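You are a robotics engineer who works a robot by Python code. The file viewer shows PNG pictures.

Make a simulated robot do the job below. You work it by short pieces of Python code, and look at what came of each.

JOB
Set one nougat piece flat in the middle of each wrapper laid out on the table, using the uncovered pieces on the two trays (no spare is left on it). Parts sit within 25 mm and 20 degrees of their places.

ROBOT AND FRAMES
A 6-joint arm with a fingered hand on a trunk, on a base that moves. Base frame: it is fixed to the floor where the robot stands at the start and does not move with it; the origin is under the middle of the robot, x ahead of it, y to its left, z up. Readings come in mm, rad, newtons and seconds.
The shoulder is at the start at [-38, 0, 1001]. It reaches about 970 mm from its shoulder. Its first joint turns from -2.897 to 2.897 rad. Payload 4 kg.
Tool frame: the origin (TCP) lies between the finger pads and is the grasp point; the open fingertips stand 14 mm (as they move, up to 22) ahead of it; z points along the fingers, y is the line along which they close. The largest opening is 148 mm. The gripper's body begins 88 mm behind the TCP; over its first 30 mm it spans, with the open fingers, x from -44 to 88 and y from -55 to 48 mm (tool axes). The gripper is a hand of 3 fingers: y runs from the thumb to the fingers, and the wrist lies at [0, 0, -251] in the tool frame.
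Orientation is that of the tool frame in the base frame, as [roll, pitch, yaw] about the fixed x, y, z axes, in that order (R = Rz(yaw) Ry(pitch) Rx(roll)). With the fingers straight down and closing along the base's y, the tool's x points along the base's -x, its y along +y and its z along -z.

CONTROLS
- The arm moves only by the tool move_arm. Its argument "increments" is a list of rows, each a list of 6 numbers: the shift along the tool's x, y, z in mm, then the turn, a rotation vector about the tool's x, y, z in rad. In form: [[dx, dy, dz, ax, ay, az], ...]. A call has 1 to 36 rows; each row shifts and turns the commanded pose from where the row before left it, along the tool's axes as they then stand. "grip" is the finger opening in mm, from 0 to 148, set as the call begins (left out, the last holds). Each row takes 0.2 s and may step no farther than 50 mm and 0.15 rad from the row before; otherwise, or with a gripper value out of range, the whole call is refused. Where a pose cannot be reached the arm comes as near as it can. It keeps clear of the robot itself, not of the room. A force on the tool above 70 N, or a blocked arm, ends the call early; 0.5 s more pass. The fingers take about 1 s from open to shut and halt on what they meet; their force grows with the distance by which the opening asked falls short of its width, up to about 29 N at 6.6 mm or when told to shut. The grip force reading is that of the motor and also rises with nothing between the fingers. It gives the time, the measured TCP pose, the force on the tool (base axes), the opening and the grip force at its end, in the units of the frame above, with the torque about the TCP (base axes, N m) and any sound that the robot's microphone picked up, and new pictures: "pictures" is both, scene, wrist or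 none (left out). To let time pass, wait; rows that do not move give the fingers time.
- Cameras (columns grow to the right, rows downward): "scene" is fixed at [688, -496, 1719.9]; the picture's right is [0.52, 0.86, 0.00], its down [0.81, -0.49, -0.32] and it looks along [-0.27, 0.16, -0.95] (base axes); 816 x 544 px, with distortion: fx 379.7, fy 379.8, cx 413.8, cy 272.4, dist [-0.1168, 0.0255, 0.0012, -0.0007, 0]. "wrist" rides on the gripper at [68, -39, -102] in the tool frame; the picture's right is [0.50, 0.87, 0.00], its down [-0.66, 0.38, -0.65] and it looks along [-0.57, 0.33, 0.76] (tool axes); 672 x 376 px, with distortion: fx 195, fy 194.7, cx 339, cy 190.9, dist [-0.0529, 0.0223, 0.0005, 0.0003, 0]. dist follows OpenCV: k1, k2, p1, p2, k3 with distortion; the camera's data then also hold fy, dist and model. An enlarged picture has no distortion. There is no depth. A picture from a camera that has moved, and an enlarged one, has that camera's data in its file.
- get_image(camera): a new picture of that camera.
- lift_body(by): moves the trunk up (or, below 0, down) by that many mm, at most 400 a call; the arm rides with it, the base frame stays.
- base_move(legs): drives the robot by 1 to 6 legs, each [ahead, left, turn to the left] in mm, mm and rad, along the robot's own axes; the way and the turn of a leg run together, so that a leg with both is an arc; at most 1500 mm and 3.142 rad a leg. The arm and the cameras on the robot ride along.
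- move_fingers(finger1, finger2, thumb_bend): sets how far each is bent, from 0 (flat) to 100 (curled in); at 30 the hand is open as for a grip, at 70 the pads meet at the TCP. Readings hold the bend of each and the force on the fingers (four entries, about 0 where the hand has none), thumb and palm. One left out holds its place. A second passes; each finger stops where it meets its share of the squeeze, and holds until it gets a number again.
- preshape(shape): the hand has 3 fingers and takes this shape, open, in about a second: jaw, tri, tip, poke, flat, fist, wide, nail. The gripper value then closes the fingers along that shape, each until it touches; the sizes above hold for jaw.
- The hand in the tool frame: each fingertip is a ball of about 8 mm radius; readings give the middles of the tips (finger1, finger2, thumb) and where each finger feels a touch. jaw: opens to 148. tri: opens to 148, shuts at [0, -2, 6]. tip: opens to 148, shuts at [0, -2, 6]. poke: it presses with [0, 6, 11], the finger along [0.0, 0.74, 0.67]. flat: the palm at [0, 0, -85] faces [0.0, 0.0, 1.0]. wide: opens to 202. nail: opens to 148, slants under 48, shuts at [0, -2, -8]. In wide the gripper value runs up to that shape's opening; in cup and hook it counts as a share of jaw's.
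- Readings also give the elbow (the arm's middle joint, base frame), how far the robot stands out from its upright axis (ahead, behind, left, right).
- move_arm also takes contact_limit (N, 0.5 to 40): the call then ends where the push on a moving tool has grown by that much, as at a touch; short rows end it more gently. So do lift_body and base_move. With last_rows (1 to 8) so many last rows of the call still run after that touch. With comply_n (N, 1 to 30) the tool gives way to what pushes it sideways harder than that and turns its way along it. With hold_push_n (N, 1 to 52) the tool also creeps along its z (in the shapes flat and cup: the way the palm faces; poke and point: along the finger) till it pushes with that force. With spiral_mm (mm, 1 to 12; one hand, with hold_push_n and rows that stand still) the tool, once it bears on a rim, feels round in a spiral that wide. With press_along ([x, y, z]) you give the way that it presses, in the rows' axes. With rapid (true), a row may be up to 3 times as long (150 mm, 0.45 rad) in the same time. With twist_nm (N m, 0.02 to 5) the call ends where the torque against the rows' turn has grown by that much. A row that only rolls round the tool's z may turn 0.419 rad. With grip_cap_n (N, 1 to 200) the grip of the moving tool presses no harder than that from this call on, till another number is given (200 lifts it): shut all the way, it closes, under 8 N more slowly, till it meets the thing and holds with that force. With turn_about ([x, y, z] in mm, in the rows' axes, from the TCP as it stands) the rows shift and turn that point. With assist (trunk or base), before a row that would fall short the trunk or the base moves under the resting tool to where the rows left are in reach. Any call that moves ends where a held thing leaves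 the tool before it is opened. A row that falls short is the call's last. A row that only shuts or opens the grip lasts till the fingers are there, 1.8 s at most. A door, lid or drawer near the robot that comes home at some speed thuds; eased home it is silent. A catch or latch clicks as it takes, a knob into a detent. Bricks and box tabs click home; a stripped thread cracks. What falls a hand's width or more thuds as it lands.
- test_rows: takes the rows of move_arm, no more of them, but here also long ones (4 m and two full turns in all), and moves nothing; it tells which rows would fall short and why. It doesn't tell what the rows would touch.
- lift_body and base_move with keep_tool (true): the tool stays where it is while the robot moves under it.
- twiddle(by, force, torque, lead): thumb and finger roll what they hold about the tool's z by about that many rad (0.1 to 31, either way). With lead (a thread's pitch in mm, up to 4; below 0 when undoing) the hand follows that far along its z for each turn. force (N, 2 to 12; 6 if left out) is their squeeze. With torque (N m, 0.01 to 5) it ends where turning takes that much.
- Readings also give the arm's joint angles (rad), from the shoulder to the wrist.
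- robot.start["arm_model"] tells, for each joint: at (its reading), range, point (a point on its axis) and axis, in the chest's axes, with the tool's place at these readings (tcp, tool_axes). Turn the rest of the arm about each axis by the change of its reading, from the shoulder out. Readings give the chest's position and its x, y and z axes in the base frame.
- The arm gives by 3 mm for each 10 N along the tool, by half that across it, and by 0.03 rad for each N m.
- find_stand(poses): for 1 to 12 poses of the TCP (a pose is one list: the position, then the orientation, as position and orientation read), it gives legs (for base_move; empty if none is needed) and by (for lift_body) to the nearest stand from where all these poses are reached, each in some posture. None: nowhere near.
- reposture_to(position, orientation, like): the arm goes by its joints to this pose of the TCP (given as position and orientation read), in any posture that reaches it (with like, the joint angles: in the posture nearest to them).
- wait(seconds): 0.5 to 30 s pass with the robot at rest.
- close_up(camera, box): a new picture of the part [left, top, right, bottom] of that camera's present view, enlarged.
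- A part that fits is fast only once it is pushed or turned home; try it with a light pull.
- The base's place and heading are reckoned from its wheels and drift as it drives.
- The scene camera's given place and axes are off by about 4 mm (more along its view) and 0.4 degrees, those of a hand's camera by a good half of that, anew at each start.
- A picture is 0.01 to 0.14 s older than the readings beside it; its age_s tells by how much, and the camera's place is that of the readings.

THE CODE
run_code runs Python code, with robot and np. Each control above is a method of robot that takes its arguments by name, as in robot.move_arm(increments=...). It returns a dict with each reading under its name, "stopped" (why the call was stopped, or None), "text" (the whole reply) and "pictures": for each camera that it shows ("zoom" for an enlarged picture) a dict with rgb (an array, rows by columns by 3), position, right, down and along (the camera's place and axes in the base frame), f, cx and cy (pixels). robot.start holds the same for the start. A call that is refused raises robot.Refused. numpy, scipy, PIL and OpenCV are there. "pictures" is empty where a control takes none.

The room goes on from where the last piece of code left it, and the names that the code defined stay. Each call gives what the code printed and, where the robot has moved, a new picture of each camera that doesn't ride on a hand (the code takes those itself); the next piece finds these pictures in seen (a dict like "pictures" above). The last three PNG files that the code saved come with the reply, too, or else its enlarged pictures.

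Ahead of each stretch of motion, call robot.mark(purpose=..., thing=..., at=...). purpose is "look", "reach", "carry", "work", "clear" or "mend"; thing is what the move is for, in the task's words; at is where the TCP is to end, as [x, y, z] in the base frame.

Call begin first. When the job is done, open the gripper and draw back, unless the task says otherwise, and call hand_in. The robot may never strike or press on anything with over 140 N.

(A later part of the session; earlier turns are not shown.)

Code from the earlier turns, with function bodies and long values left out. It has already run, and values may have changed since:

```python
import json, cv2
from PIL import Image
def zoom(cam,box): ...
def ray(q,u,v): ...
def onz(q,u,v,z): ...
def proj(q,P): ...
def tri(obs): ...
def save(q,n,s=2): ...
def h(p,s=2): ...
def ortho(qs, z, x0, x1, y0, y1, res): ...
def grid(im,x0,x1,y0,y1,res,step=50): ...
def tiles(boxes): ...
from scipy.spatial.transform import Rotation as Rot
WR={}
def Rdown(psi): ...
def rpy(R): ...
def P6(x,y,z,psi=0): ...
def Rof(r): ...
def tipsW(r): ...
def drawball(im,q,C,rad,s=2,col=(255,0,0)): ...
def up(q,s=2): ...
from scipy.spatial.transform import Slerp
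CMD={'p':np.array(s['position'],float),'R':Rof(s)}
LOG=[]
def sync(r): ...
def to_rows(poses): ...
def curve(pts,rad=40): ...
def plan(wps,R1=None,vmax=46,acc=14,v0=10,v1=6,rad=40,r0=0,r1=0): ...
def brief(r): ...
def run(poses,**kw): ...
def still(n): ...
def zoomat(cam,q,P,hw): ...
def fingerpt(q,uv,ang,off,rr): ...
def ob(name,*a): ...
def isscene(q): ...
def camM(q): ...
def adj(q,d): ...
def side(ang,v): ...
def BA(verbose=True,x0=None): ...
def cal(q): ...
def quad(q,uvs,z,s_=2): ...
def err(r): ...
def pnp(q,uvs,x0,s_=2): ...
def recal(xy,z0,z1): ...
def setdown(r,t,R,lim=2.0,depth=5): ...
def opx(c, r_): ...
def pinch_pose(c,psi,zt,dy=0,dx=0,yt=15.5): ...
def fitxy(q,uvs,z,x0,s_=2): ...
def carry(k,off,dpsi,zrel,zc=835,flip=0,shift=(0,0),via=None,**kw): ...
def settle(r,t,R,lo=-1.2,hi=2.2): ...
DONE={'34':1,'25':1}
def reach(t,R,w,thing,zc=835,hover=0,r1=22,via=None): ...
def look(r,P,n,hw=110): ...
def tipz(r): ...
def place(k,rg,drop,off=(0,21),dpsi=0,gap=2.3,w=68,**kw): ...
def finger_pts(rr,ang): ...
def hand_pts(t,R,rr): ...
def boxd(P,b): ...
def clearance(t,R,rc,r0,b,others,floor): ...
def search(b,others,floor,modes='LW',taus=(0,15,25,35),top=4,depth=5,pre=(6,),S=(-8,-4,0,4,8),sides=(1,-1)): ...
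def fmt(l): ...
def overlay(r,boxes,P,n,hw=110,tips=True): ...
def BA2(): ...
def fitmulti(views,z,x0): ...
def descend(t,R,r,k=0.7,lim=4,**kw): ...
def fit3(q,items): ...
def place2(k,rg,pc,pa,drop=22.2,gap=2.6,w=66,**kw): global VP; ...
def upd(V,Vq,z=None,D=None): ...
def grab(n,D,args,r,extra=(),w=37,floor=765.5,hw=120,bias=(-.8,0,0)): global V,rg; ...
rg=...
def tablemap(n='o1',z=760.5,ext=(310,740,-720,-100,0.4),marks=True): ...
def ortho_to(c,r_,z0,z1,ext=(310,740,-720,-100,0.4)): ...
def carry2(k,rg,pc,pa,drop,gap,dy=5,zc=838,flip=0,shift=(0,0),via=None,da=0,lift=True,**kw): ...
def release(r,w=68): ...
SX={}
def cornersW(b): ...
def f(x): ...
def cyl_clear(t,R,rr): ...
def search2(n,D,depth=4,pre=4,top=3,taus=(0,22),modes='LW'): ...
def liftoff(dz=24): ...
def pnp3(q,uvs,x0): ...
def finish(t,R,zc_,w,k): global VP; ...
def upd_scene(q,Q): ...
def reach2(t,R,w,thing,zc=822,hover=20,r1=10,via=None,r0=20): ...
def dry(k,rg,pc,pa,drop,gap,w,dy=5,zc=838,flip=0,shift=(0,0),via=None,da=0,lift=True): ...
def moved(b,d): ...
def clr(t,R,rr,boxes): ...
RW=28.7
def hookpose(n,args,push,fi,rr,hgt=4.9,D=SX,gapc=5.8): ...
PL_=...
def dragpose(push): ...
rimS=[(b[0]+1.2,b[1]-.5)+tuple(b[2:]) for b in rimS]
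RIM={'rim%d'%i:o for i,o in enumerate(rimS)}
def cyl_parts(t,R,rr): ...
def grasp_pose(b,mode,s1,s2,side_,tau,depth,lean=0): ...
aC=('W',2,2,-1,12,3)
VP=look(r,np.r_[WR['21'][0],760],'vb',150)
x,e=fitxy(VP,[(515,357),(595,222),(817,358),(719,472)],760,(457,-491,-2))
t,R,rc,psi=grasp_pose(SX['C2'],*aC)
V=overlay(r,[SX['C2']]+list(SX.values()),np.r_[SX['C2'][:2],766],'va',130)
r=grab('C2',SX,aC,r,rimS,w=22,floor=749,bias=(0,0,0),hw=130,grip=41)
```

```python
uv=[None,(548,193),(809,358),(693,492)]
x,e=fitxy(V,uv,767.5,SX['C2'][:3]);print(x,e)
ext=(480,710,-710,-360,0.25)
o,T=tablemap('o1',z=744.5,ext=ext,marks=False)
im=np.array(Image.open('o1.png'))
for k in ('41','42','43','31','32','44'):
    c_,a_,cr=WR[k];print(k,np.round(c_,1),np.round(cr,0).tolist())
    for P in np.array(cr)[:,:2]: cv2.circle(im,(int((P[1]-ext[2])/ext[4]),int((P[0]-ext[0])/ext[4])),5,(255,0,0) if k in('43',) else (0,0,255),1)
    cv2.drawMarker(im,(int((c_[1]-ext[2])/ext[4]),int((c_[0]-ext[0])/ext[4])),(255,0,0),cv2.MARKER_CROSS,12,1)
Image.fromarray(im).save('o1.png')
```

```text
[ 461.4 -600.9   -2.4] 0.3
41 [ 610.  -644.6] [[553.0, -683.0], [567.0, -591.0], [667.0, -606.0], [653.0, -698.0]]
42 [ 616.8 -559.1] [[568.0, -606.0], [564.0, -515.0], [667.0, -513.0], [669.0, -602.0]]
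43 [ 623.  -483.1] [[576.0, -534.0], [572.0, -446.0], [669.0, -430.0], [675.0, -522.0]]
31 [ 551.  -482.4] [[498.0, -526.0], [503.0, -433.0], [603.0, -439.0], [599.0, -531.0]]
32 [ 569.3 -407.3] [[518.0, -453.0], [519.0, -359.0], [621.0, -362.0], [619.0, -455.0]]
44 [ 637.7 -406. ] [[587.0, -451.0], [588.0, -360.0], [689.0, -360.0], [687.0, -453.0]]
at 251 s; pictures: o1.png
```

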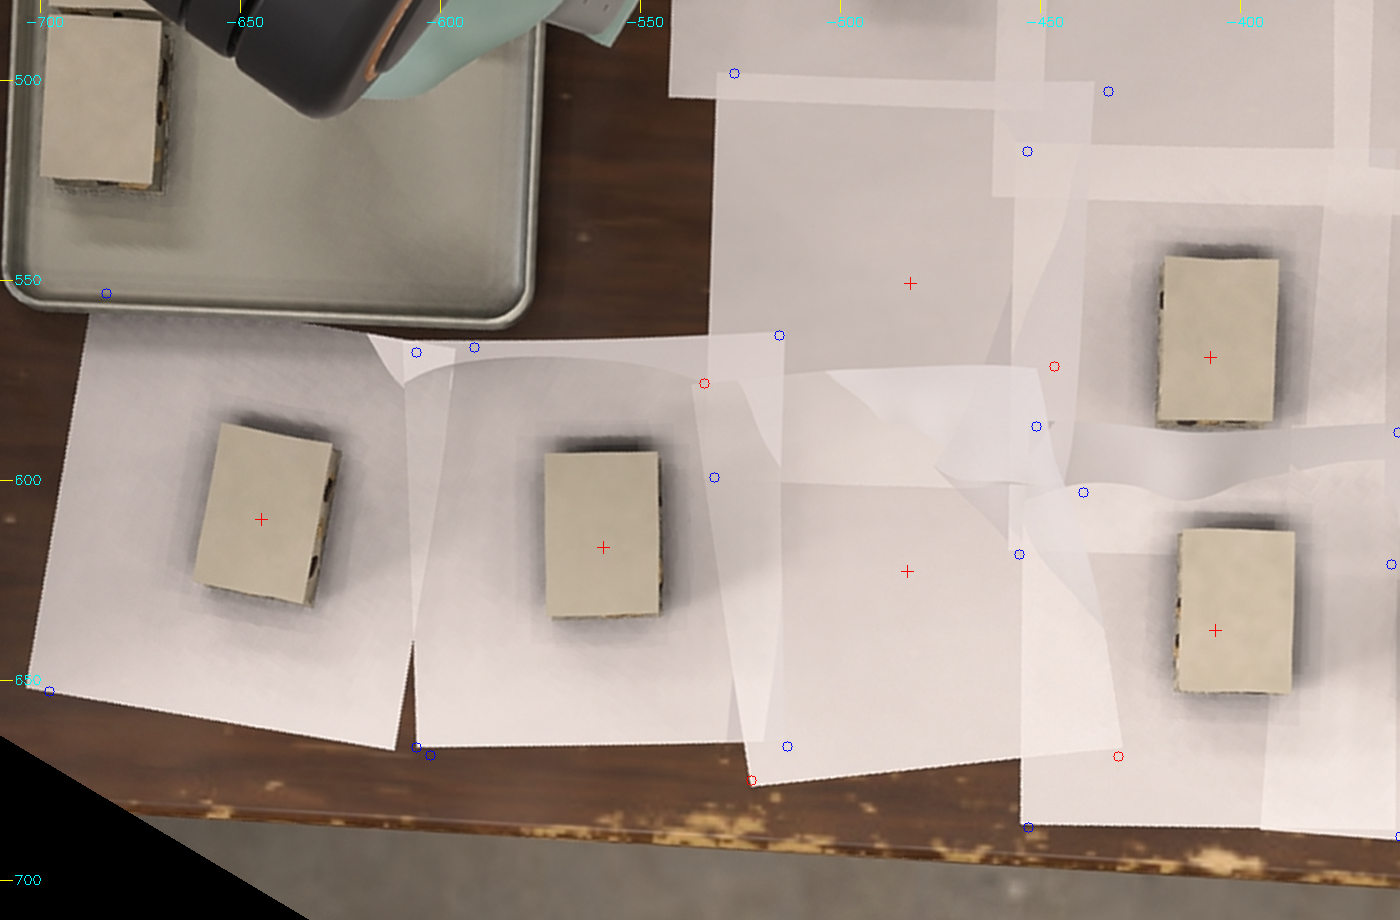

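```python
SX.pop('C2')
t,R=dry('43',rg,x[:2],x[2],5.4,3.0,52,zc=812,da=2,dy=3.5,shift=(.5,-1.5));cl=clr(t,R,35,PL_);print(cl);assert not cl
r=place2('43',rg,x[:2],x[2],drop=5.4,gap=3.0,w=52,zc=812,da=2,dy=3.5,shift=(.5,-1.5))
```

```text
[ 619.  -484.8  769.4] 10 room [71, 72, 81, 101, 126, 146, 165, 178, 177, 177] open 177 every row is in reach
fingertips at the last pose, as now be
{}
t 253.3 stop None pos [618.0, -482.8, 771.3] err [-1.   2.   1.7] rot [-0.24  0.04  0.06] F [0.1, -0.1, 0.9] w 28.5 ff 10.1 [7.9, 7.7, 0.1, 0.1, 2.2, 0.1] [[19.3, 7.0, 5.7], [-18.7, 6.7, 5.3], [-0.9, -15.4, 3.2]] {'touch': [[14.3, 7.2, 6.4], [-13.9, 6.9, 6.3], [-0.5, -15.8, 12.6]]}
aim [ 619.  -484.8  769.4]
over 1.9
t 254.4 stop None pos [618.0, -482.8, 771.5] err [-1.   2.   1.9] rot [-0.24  0.09  0.23] F [0.0, 0.8, 0.4] w 52.4 ff 0.1 [0.0, 0.0, 0.1, 0.0, 0.0, 0.1] [[29.9, 17.4, 6.1], [-30.2, 16.0, 5.3], [-0.6, -33.2, 6.3]] {}
at 254 s; pictures: scene, va.png, vb.png
```

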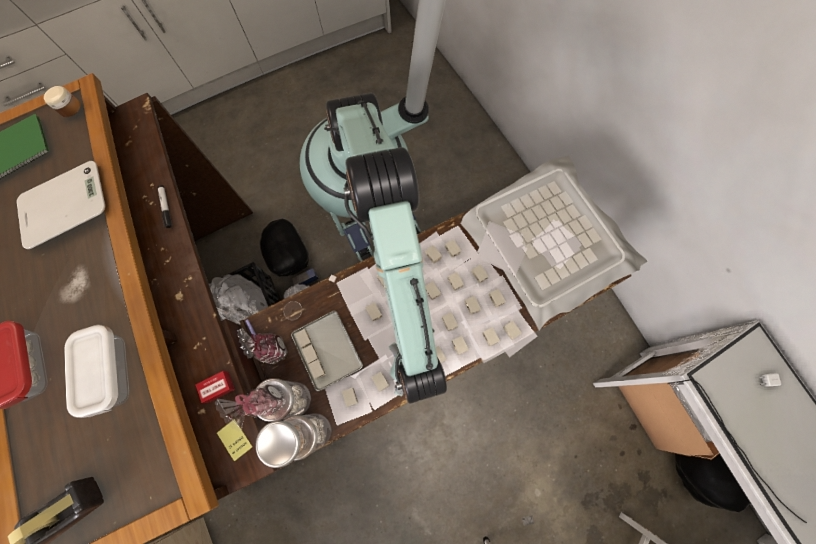

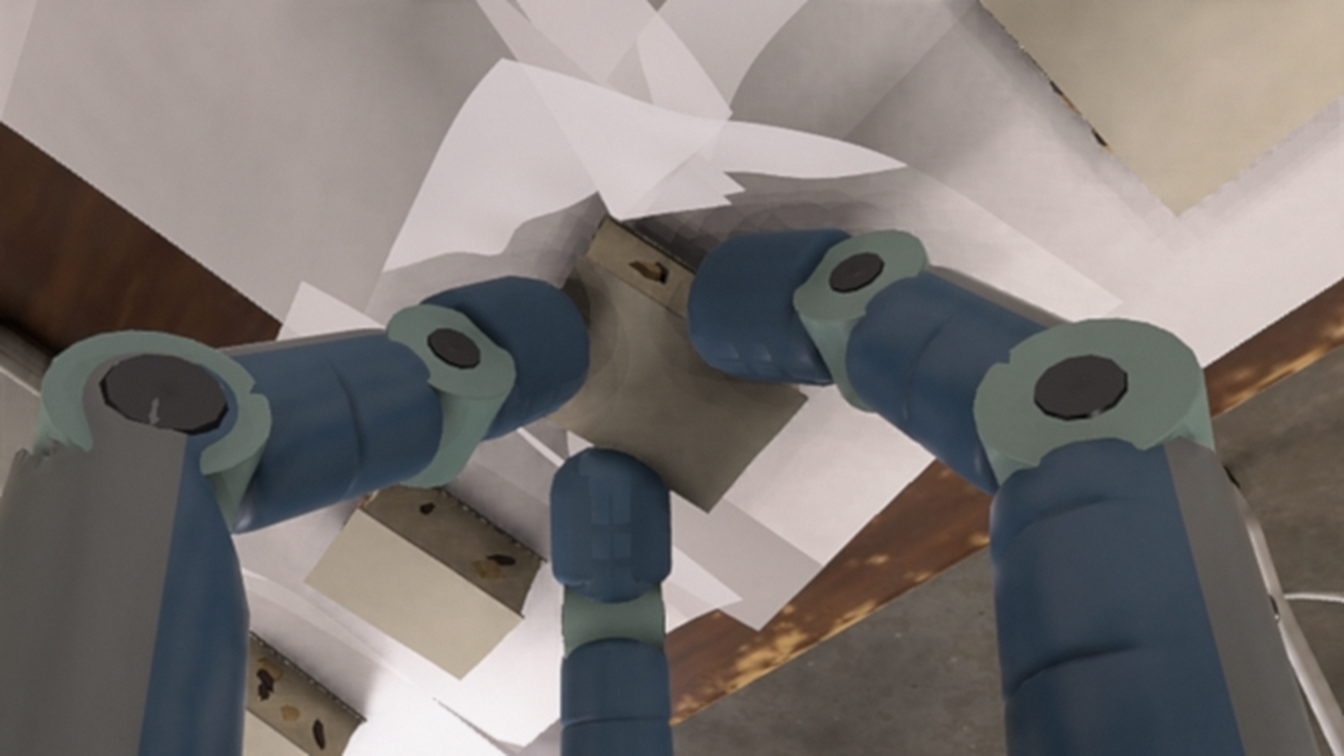

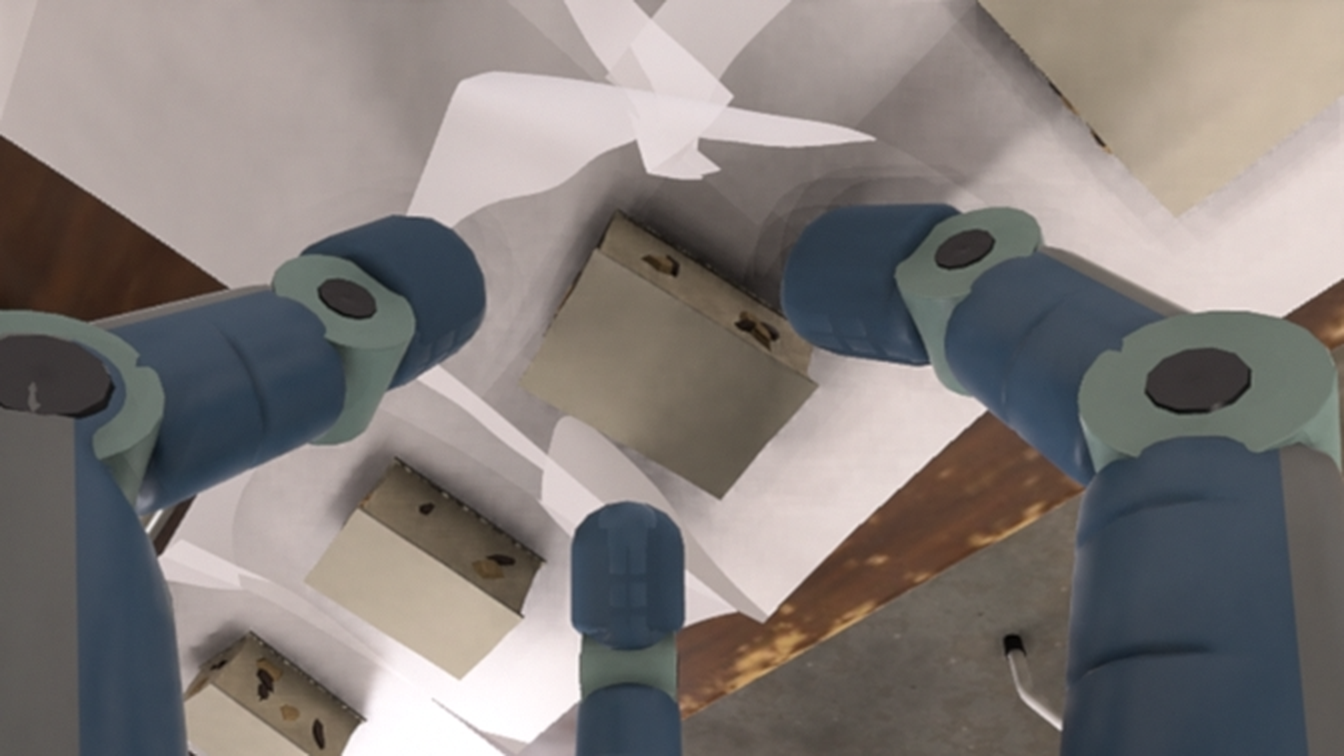

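```python
uv=[(520,382),(597,249),(818,384),(721,500)]
x,e=fitxy(VP,uv,760.5,(623,-483,7));print(x,e,WR['43'][:2],pnp(VP,uv,[623,-483,760,0,0,7]));PL_['p43']=(*x,761)
aA1=('W',3.5,.5,-1,12,3,5)
t,R,rc,psi=grasp_pose(SX['A1'],*aA1);print(t.round(1),clr(t,R,RW,{**SX,**RIM}),cyl_parts(t,R,RW),cyl_parts(t+[0,0,22],R,34))
r=reach2(t,R,52,'nougat piece on the small tray',zc=812,hover=22,r0=18,r1=60)
V=overlay(r,[SX['A1']]+list(SX.values()),np.r_[SX['A1'][:2],766],'va',150)
```

```text
[ 622.7 -484.2    8.3] 0.5 (array([ 622.96190318, -483.14713951]), np.float64(5.475176336595744)) (array([ 6.223e+02, -4.834e+02,  7.619e+02, -2.000e-01, -5.000e-01,
        8.500e+00]), np.float64(0.4))
[ 414.8 -676.9  770. ] {'A1': 3.3, 'rim3': 0.8} [(19, 45), (33, 43), (33, 91), (15, 15), (30, 16)] [(19, 44), (33, 48), (33, 95), (15, 14), (15, 16)]
least room to the jars and bag 13.9 11
t 257.1 stop None pos [415.0, -677.4, 792.6] err [ 0.2 -0.5  0.6] rot [-0.11  0.18  0.08] F [0.5, 0.5, -0.5] w 51.9 ff 0.1 [0.0, 0.1, 0.1, 0.0, 0.0, 0.0] [[29.9, 17.4, 6.1], [-30.2, 16.0, 5.3], [-0.2, -34.0, 5.7]] {}
aim [ 414.8 -676.9  770. ]
at 257 s; pictures: scene, va.png
```

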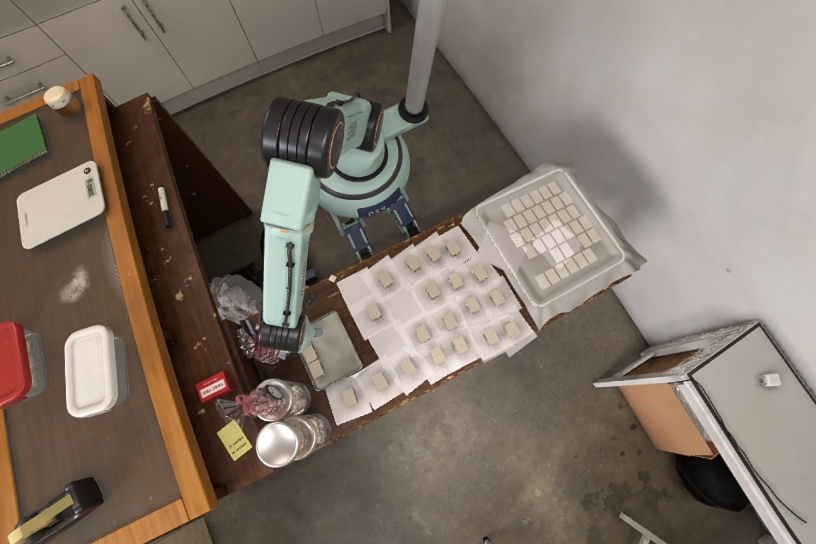

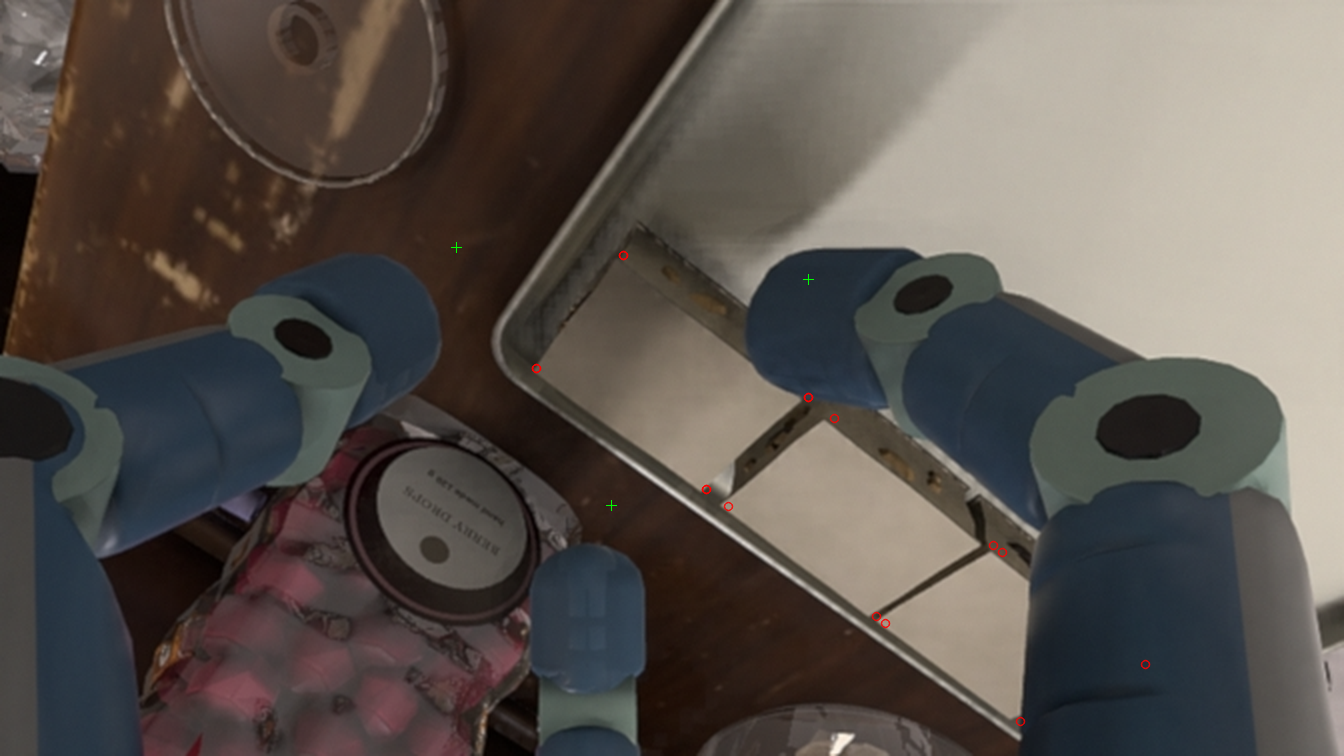

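```python
aA1=('W',3.5,.5,-1,13.5,3,5)
r=grab('A1',SX,aA1,r,rimS,w=22,floor=749,bias=(0,0,.5),hw=130,grip=41)
```

```text
[ 415.  -676.8  770.3] 23.6 -88.1 clear 0.8
t 258.5 stop None pos [415.5, -675.4, 771.2] err [0.6 1.1 0.8] rot [-0.51  0.1  -0.15] F [-0.1, 1.0, -0.5] w 40.2 ff 0.1 [0.0, 0.1, 0.1, 0.1, 0.0, 0.0] [[24.0, 15.1, 5.7], [-24.3, 13.4, 6.5], [0.5, -28.1, 5.7]] {}
off aim [0.5 1.4 0.4]
t 259.9 stop None pos [415.4, -675.8, 772.7] err [0.5 0.7 2.3] rot [-0.45  0.05 -0.31] F [-0.3, -0.4, 2.7] w 27.4 ff 9.9 [7.8, 9.1, 0.1, 0.0, 3.3, 0.0] [[17.1, 7.3, 5.6], [-18.7, 5.5, 4.8], [0.0, -14.4, 3.2]] {'touch': [[13.0, 7.8, 9.8], [-14.2, 8.6, 12.6], [2.4, -15.3, 12.5]]}
at 260 s; pictures: scene, va.png, vb.png
```

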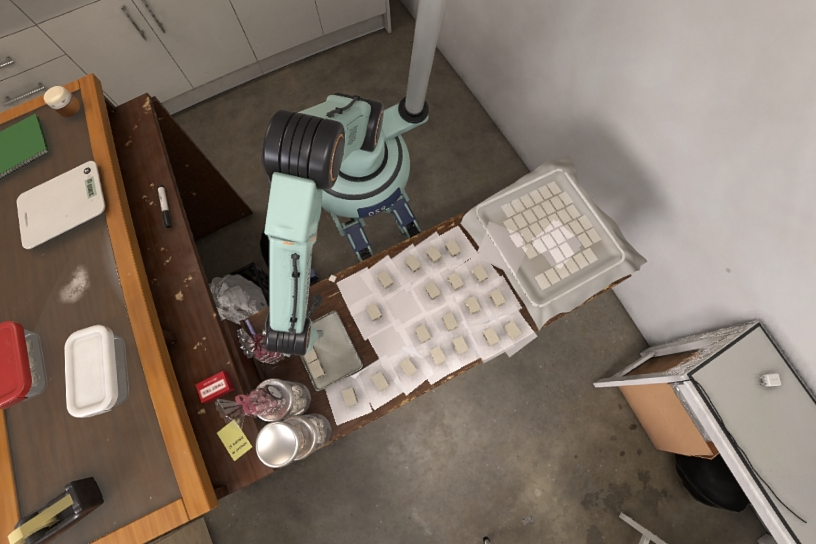

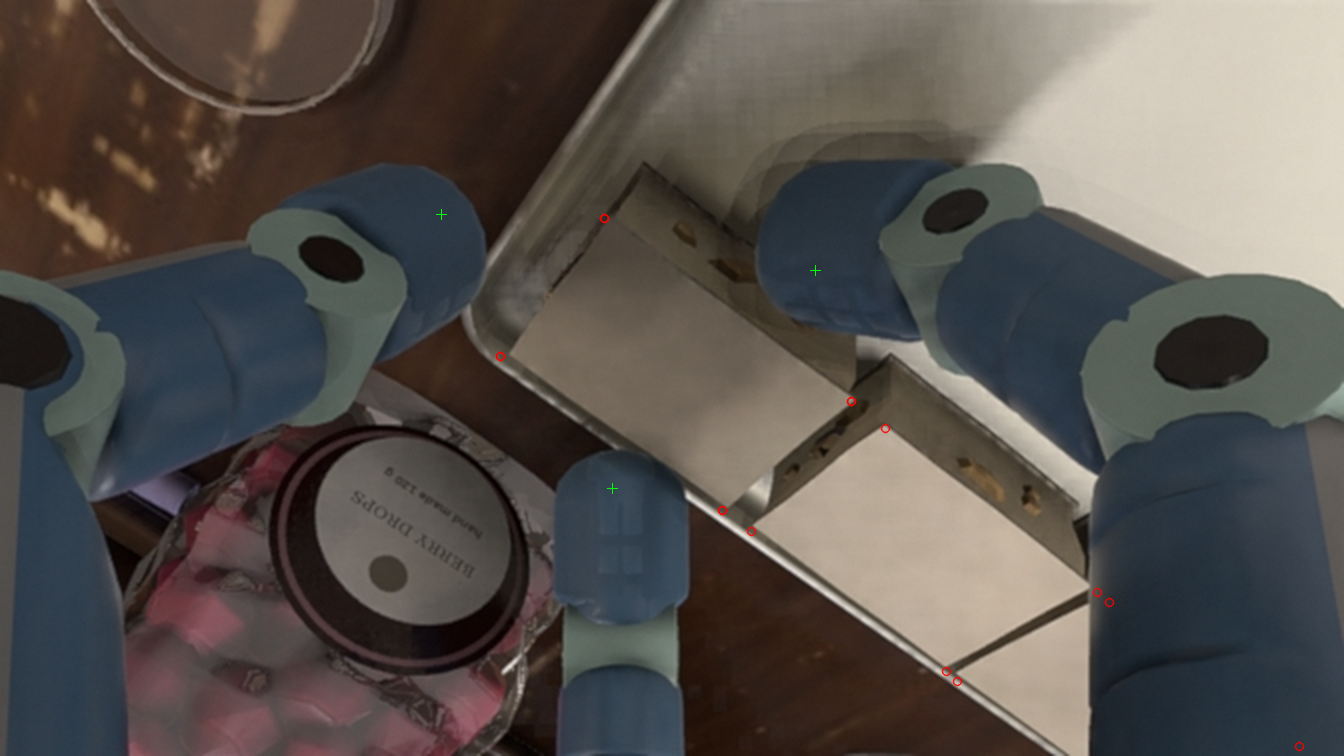

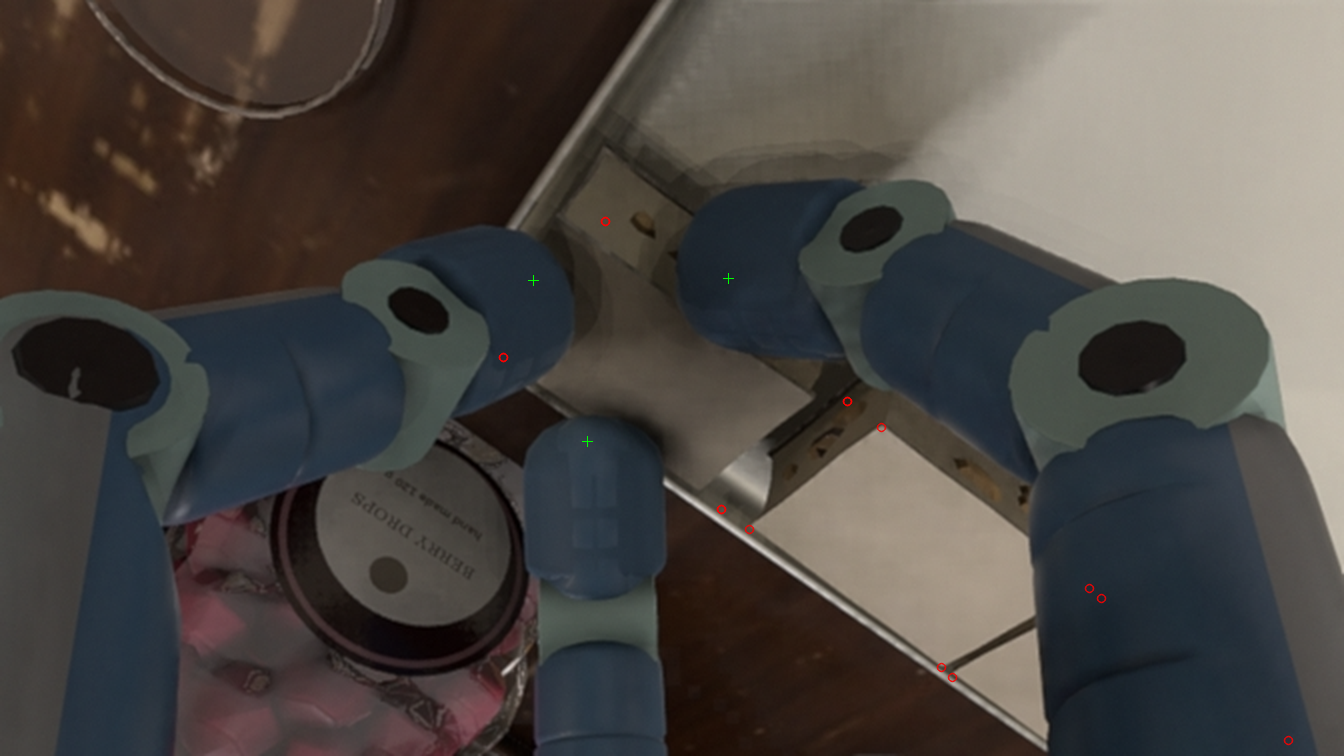

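```python
print(tipsW(LOG[-2]).round(1),tipsW(r).round(1))
robot.mark(purpose='mend',thing='nougat piece: grip it anew',at=[float(v) for v in CMD['p']])
r=run(still(1),grip=44,pictures='wrist');print(tipsW(r).round(1))
V=overlay(r,[SX['A1']]+list(SX.values()),np.r_[SX['A1'][:2],766],'va',130)
```

```text
[[ 428.1 -652.   759.8]
 [ 427.7 -700.1  764.1]
 [ 386.8 -675.7  772.3]] [[ 420.7 -659.3  763.9]
 [ 420.1 -694.9  768.5]
 [ 400.7 -676.2  773. ]]
t 260.9 stop None pos [415.0, -675.7, 771.2] err [0.1 0.8 0.8] rot [-0.39  0.1  -0.2 ] F [-0.3, 0.4, -0.1] w 43.8 ff 0.0 [0.0, 0.0, 0.0, 0.0, 0.0, 0.0] [[26.5, 14.9, 6.2], [-26.0, 14.5, 6.4], [0.2, -30.6, 5.8]] {}
[[ 427.2 -649.8  759.2]
 [ 428.4 -702.1  764. ]
 [ 383.9 -676.3  772.8]]
at 261 s; pictures: scene, va.png
```

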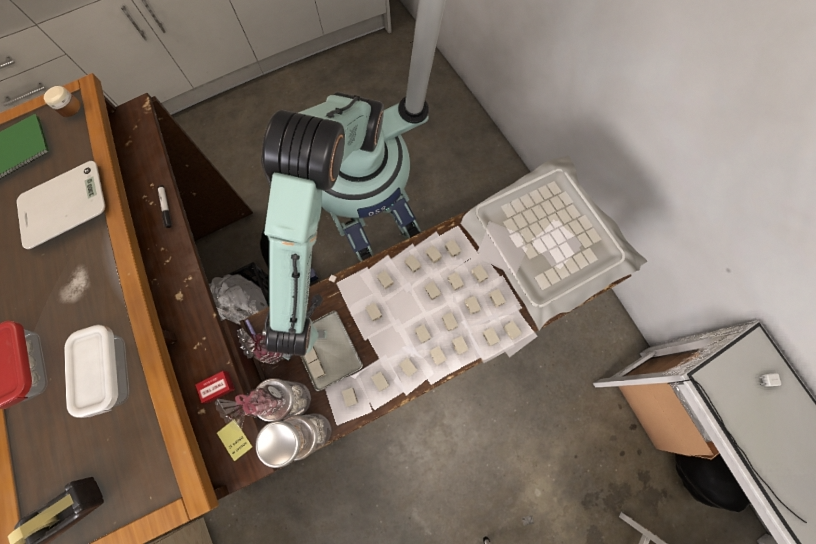

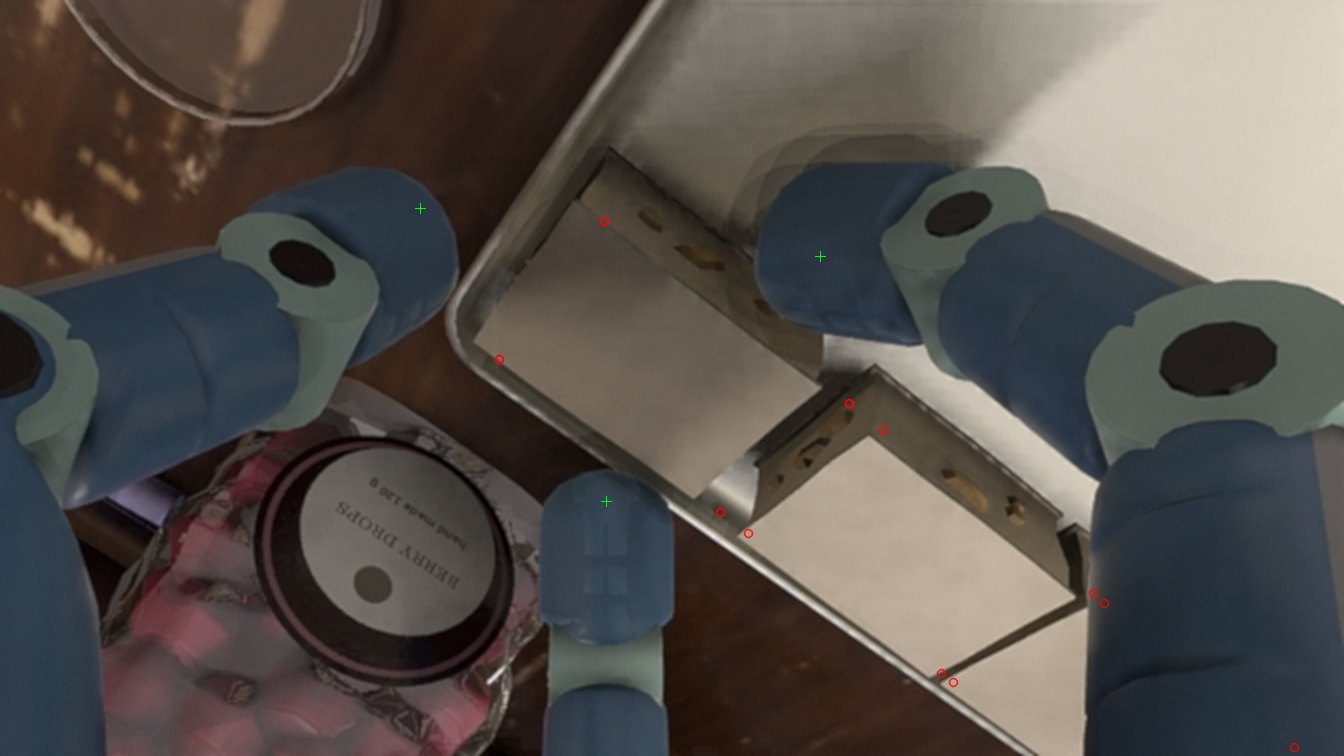

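```python
upd(V,{'A1':[(473,343),(580,201),(821,384),(696,498)]},D=SX)
aA1=('W',3,1,-1,13,4,1)
t,R,rc,psi=grasp_pose(SX['A1'],*aA1);print(t.round(1),cyl_parts(t,R,RW),[(t+R@np.array([f*RW*.866,RW/2,6])).round(1) for f in (1,-1)])
robot.mark(purpose='mend',thing='nougat piece: grip it anew',at=[float(v) for v in t])
e=err(r)*.9;p0=CMD['p'].copy();sl=Slerp([0,1],Rot.from_matrix([CMD['R'],R]))
ps=[(p0+(t-e-p0)*f+[0,0,dz],sl(f).as_matrix()) for f,dz in ((.5,.8),(1,.8),(1,0))]
r=run(ps,contact_limit=3,grip=41,pictures='wrist');print(tipsW(r).round(1),(np.array(r['position'])-t).round(1))
V=overlay(r,[SX['A1']]+list(SX.values()),np.r_[SX['A1'][:2],766],'va',130)
T_=tipsW(r)
if not r['stopped'] and T_[:2,2].max()<763.2 and abs(T_[:2,1].mean()-SX['A1'][1])<2:
    r=run(still(1),grip=22,pictures='wrist');rg=r;V=overlay(r,[SX['A1']]+list(SX.values()),np.r_[SX['A1'][:2],766],'vb',130)
```

```text
A1 (418.9, -677.1, -2.5, 766.5) 0.4
[ 410.8 -677.1  770.6] [(30, 45), (33, 27), (33, 81), (16, 10), (30, 7)] [array([ 423.3, -652.3,  761.1]), array([ 423.6, -702. ,  762. ])]
t 261.9 stop None pos [411.0, -677.1, 771.7] err [0.3 0.7 1.8] rot [-0.2   0.21  0.1 ] F [0.1, -0.5, 0.4] w 40.1 ff 0.1 [0.1, 0.1, 0.0, 0.0, 0.0, 0.0] [[23.6, 14.4, 5.5], [-23.8, 14.4, 6.2], [-0.4, -28.4, 5.8]] {}
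[[ 423.6 -653.6  762.6]
 [ 423.8 -701.   762.9]
 [ 382.  -677.7  772.6]] [ 0.2 -0.   1.1]
t 263.4 stop None pos [412.6, -676.8, 772.7] err [1.9 1.  2.8] rot [-0.2   0.21  0.15] F [0.4, -0.9, 2.3] w 26.7 ff 10.2 [7.3, 8.0, 0.0, 0.0, 2.6, 0.0] [[18.3, 6.0, 3.7], [-17.7, 6.2, 3.3], [-0.9, -11.8, 2.2]] {'touch': [[13.1, 5.7, 5.6], [-15.6, 8.1, 12.1], [4.8, -11.8, 11.1]]}
at 264 s; pictures: scene, va.png, vb.png
```

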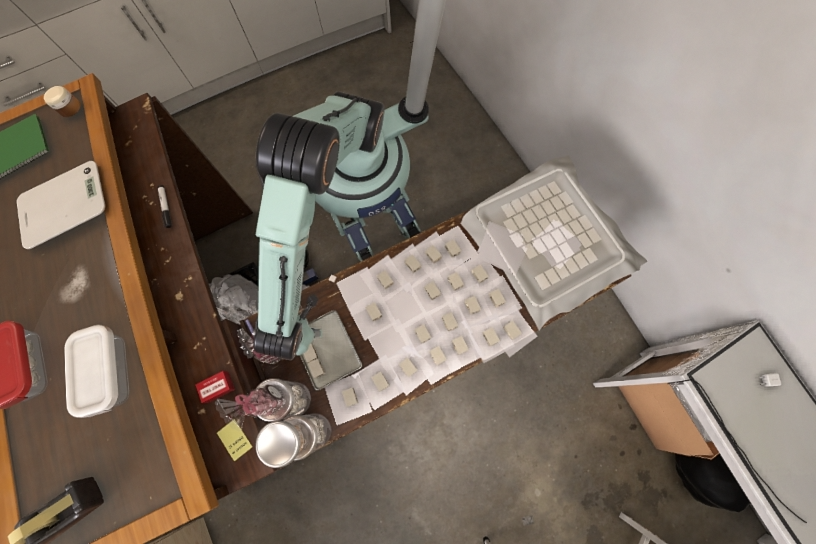

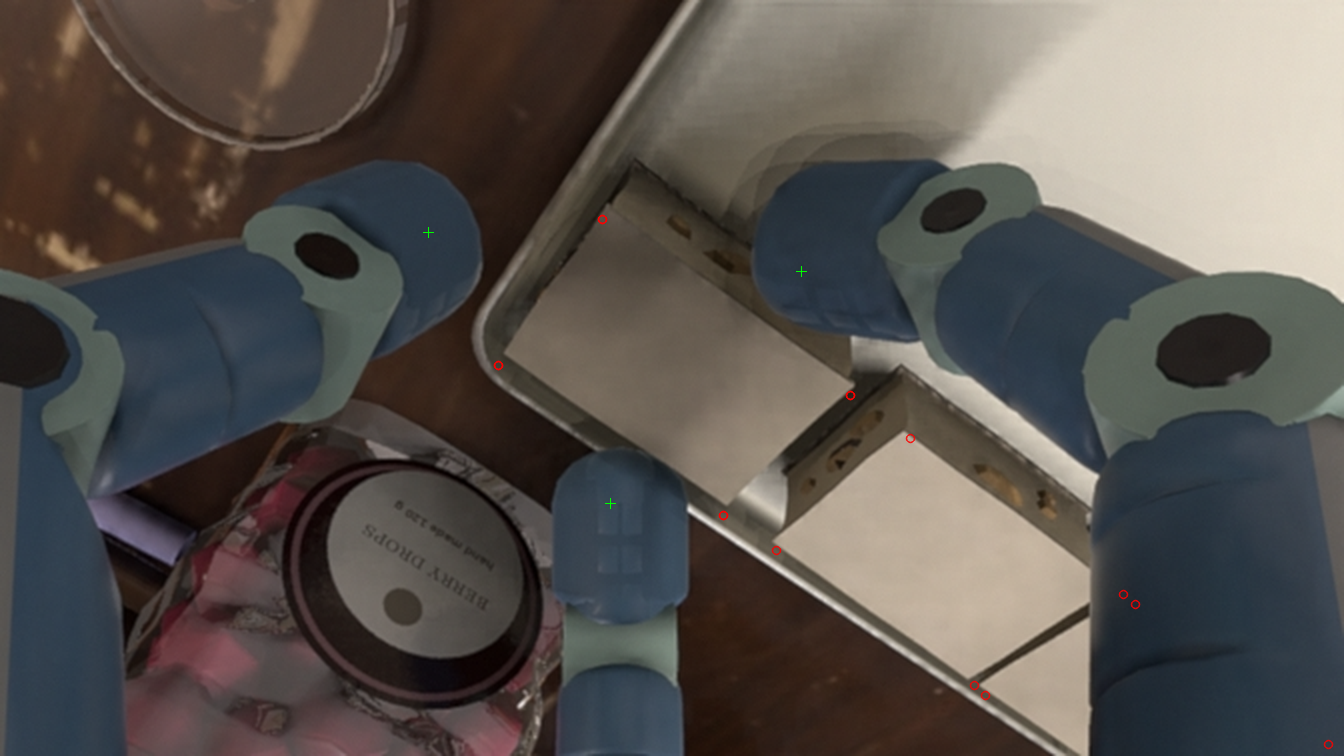

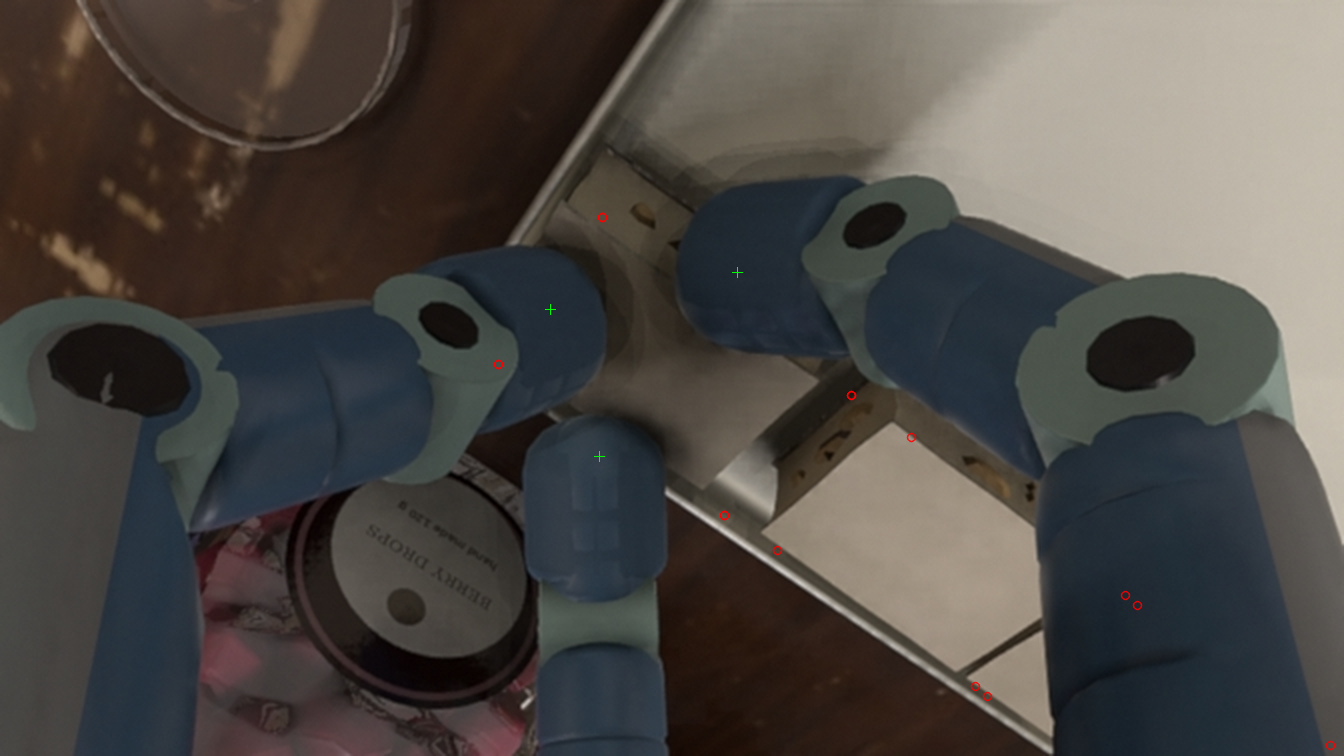

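```python
p0=CMD['p'].copy();R=CMD['R'];dv=np.array([6.5,16,0])
robot.mark(purpose='mend',thing='nougat piece: slide it off the rim to grip it deeper',at=[float(v) for v in p0+dv])
ps=[(p0+dv*f+[0,0,.8],R) for f in (.1,.4,.75,1)]
r=run(ps,pictures='wrist');print(tipsW(r).round(1))
V=overlay(r,[moved(SX['A1'],dv)]+[SX['A2']],np.r_[np.array(SX['A1'][:2])+dv[:2],766],'va',130)
r=run(still(1),grip=44,pictures='wrist');print(tipsW(r).round(1))
V=overlay(r,[moved(SX['A1'],dv)]+[SX['A2']],np.r_[np.array(SX['A1'][:2])+dv[:2],766],'vb',130)
```

```text
t 264.7 stop None pos [418.9, -661.6, 773.5] err [1.7 0.2 2.8] rot [-0.32  0.15  0.1 ] F [-0.6, -0.1, 0.3] w 24.2 ff 10.2 [7.1, 7.4, 0.0, 0.1, 0.8, 0.1] [[18.3, 4.6, 3.9], [-17.7, 6.2, 3.3], [-0.1, -9.4, 2.0]] {'touch': [[12.9, 5.7, 7.5], [-14.8, 8.4, 12.6], [4.7, -10.0, 10.6]]}
[[ 422.4 -643.4  768.2]
 [ 424.3 -679.4  769.3]
 [ 409.3 -661.8  773.7]]
t 265.8 stop None pos [418.9, -661.8, 773.3] err [ 1.7 -0.   2.6] rot [-0.2   0.03  0.16] F [0.4, -1.0, -0.1] w 45.3 ff 0.0 [0.0, 0.1, 0.0, 0.1, 0.0, 0.1] [[26.4, 15.2, 5.7], [-26.7, 14.9, 5.6], [0.3, -29.4, 6.0]] {}
[[ 432.2 -635.5  763.8]
 [ 432.4 -688.6  765. ]
 [ 388.9 -661.7  774.1]]
at 266 s; pictures: scene, va.png, vb.png
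```

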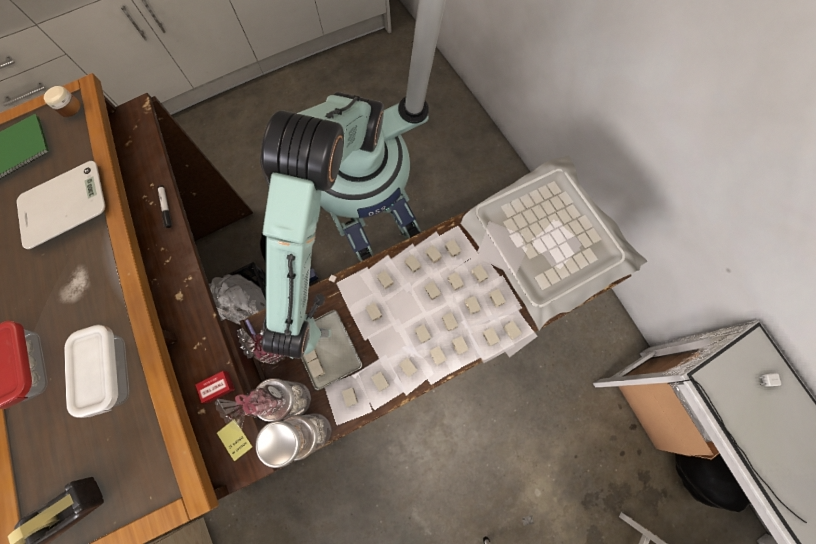

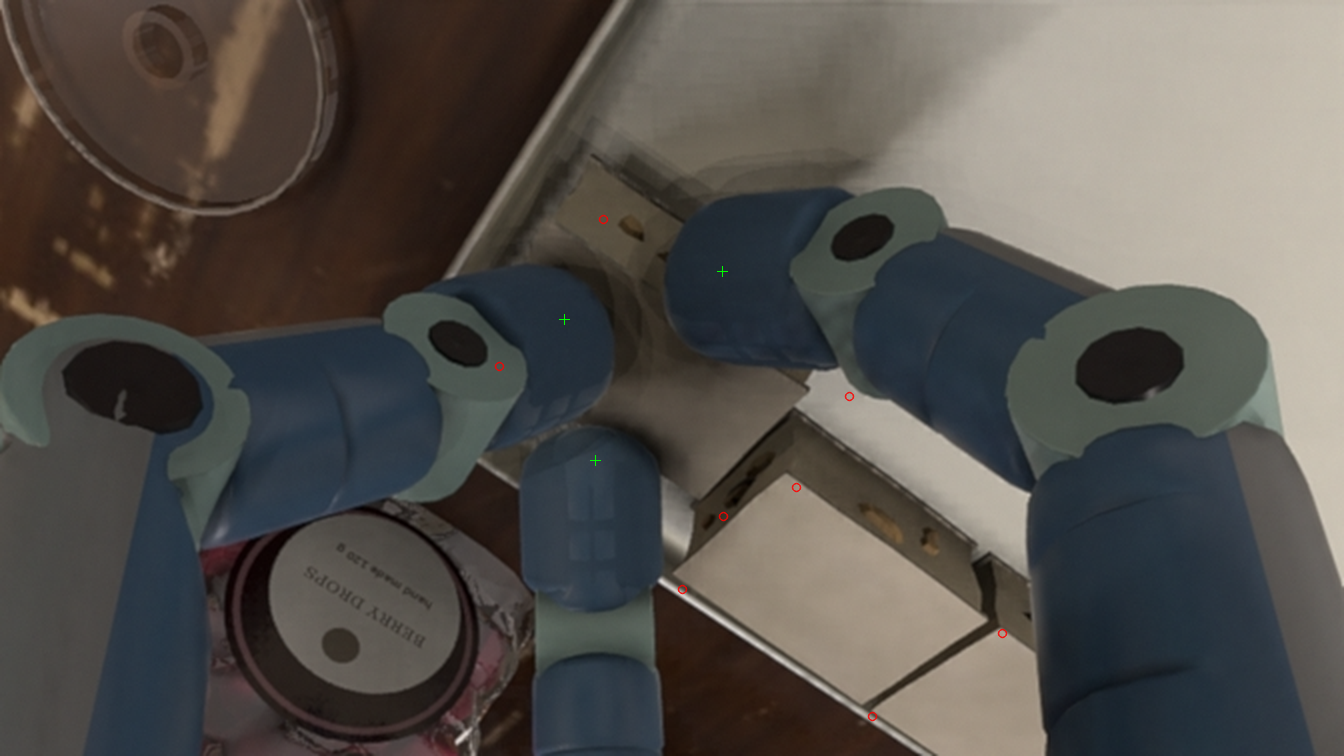

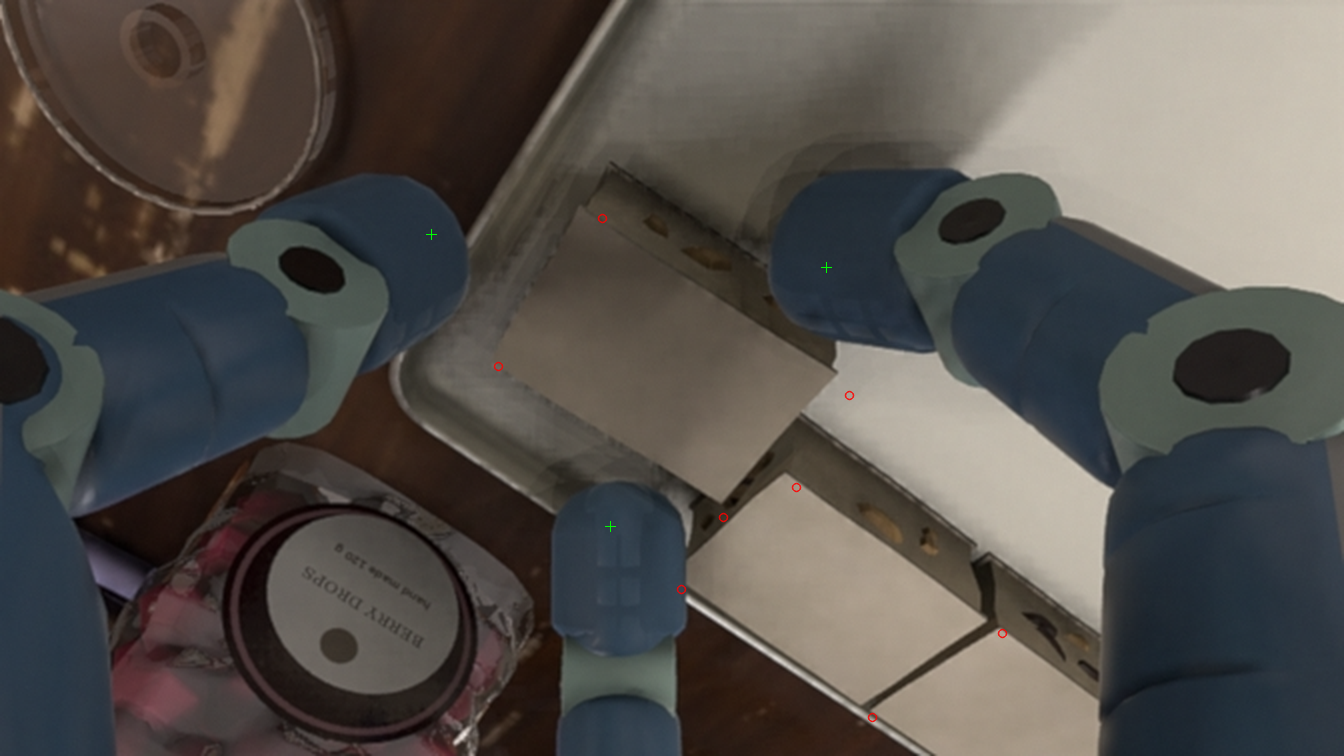

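```python
upd(V,{'A1':[(494,355),(584,207),(837,372),(723,503)]},D=SX)
aA1=('W',1.5,1.5,-1,18,5.8,0)
t,R,rc,psi=grasp_pose(SX['A1'],*aA1);print(t.round(1),cyl_parts(t,R,RW),clr(t,R,RW,{**SX,**RIM}),[(t+R@np.array([f*RW*.866,RW/2,6])).round(1) for f in (1,-1)])
robot.mark(purpose='mend',thing='nougat piece: grip it anew',at=[float(v) for v in t])
e=np.array([1.0,.4,1.6]);p0=CMD['p'].copy();sl=Slerp([0,1],Rot.from_matrix([CMD['R'],R]))
ps=[(p0+(t-e-p0)*f+[0,0,dz],sl(f).as_matrix()) for f,dz in ((.5,1),(1,1.5),(1,0))]
r=run(ps,contact_limit=3,grip=41,pictures='wrist');print(tipsW(r).round(1),(np.array(r['position'])-t).round(1))
V=overlay(r,[SX['A1']]+list(SX.values()),np.r_[SX['A1'][:2],766],'va',130)
T_=tipsW(r)
if not r['stopped'] and T_[:2,2].max()<761.5 and abs(T_[:2,1].mean()-SX['A1'][1])<2.2:
    r=run(still(1),grip=22,pictures='wrist');rg=r;V=overlay(r,[SX['A1']]+list(SX.values()),np.r_[SX['A1'][:2],766],'vb',130)
```

```text
A1 (423.2, -659.8, 0.1, 766.5) 0.8
[ 415.4 -659.8  770. ] [(37, 47), (33, 24), (33, 65), (16, 27), (30, 27)] {'A2': 2.1, 'A1': 3.5} [array([ 427.1, -634.9,  759.9]), array([ 427.2, -684.6,  759.9])]
t 266.8 stop None pos [414.2, -660.3, 770.8] err [-0.2 -0.1  2.4] rot [-0.29  0.2  -0.09] F [-0.1, 0.5, 0.4] w 40.8 ff 0.1 [0.1, 0.0, 0.0, 0.0, 0.1, 0.0] [[24.8, 13.9, 5.9], [-25.6, 14.7, 5.4], [-0.5, -28.0, 6.0]] {}
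[[ 425.6 -635.5  760.7]
 [ 426.5 -685.9  761.2]
 [ 385.7 -660.8  773.8]] [-1.2 -0.5  0.8]
t 268.1 stop None pos [414.6, -660.5, 770.8] err [ 0.2 -0.3  2.4] rot [-0.29  0.2  -0.09] F [-0.1, -1.5, -0.6] w 28.7 ff 9.9 [7.5, 8.0, 0.0, 0.0, 2.5, 0.0] [[19.0, 6.8, 5.2], [-19.7, 7.5, 5.0], [0.7, -14.9, 3.4]] {'touch': [[12.5, 6.9, 4.7], [-15.1, 8.6, 5.2], [4.1, -15.7, 12.6]]}
at 268 s; pictures: scene, va.png, vb.png
```

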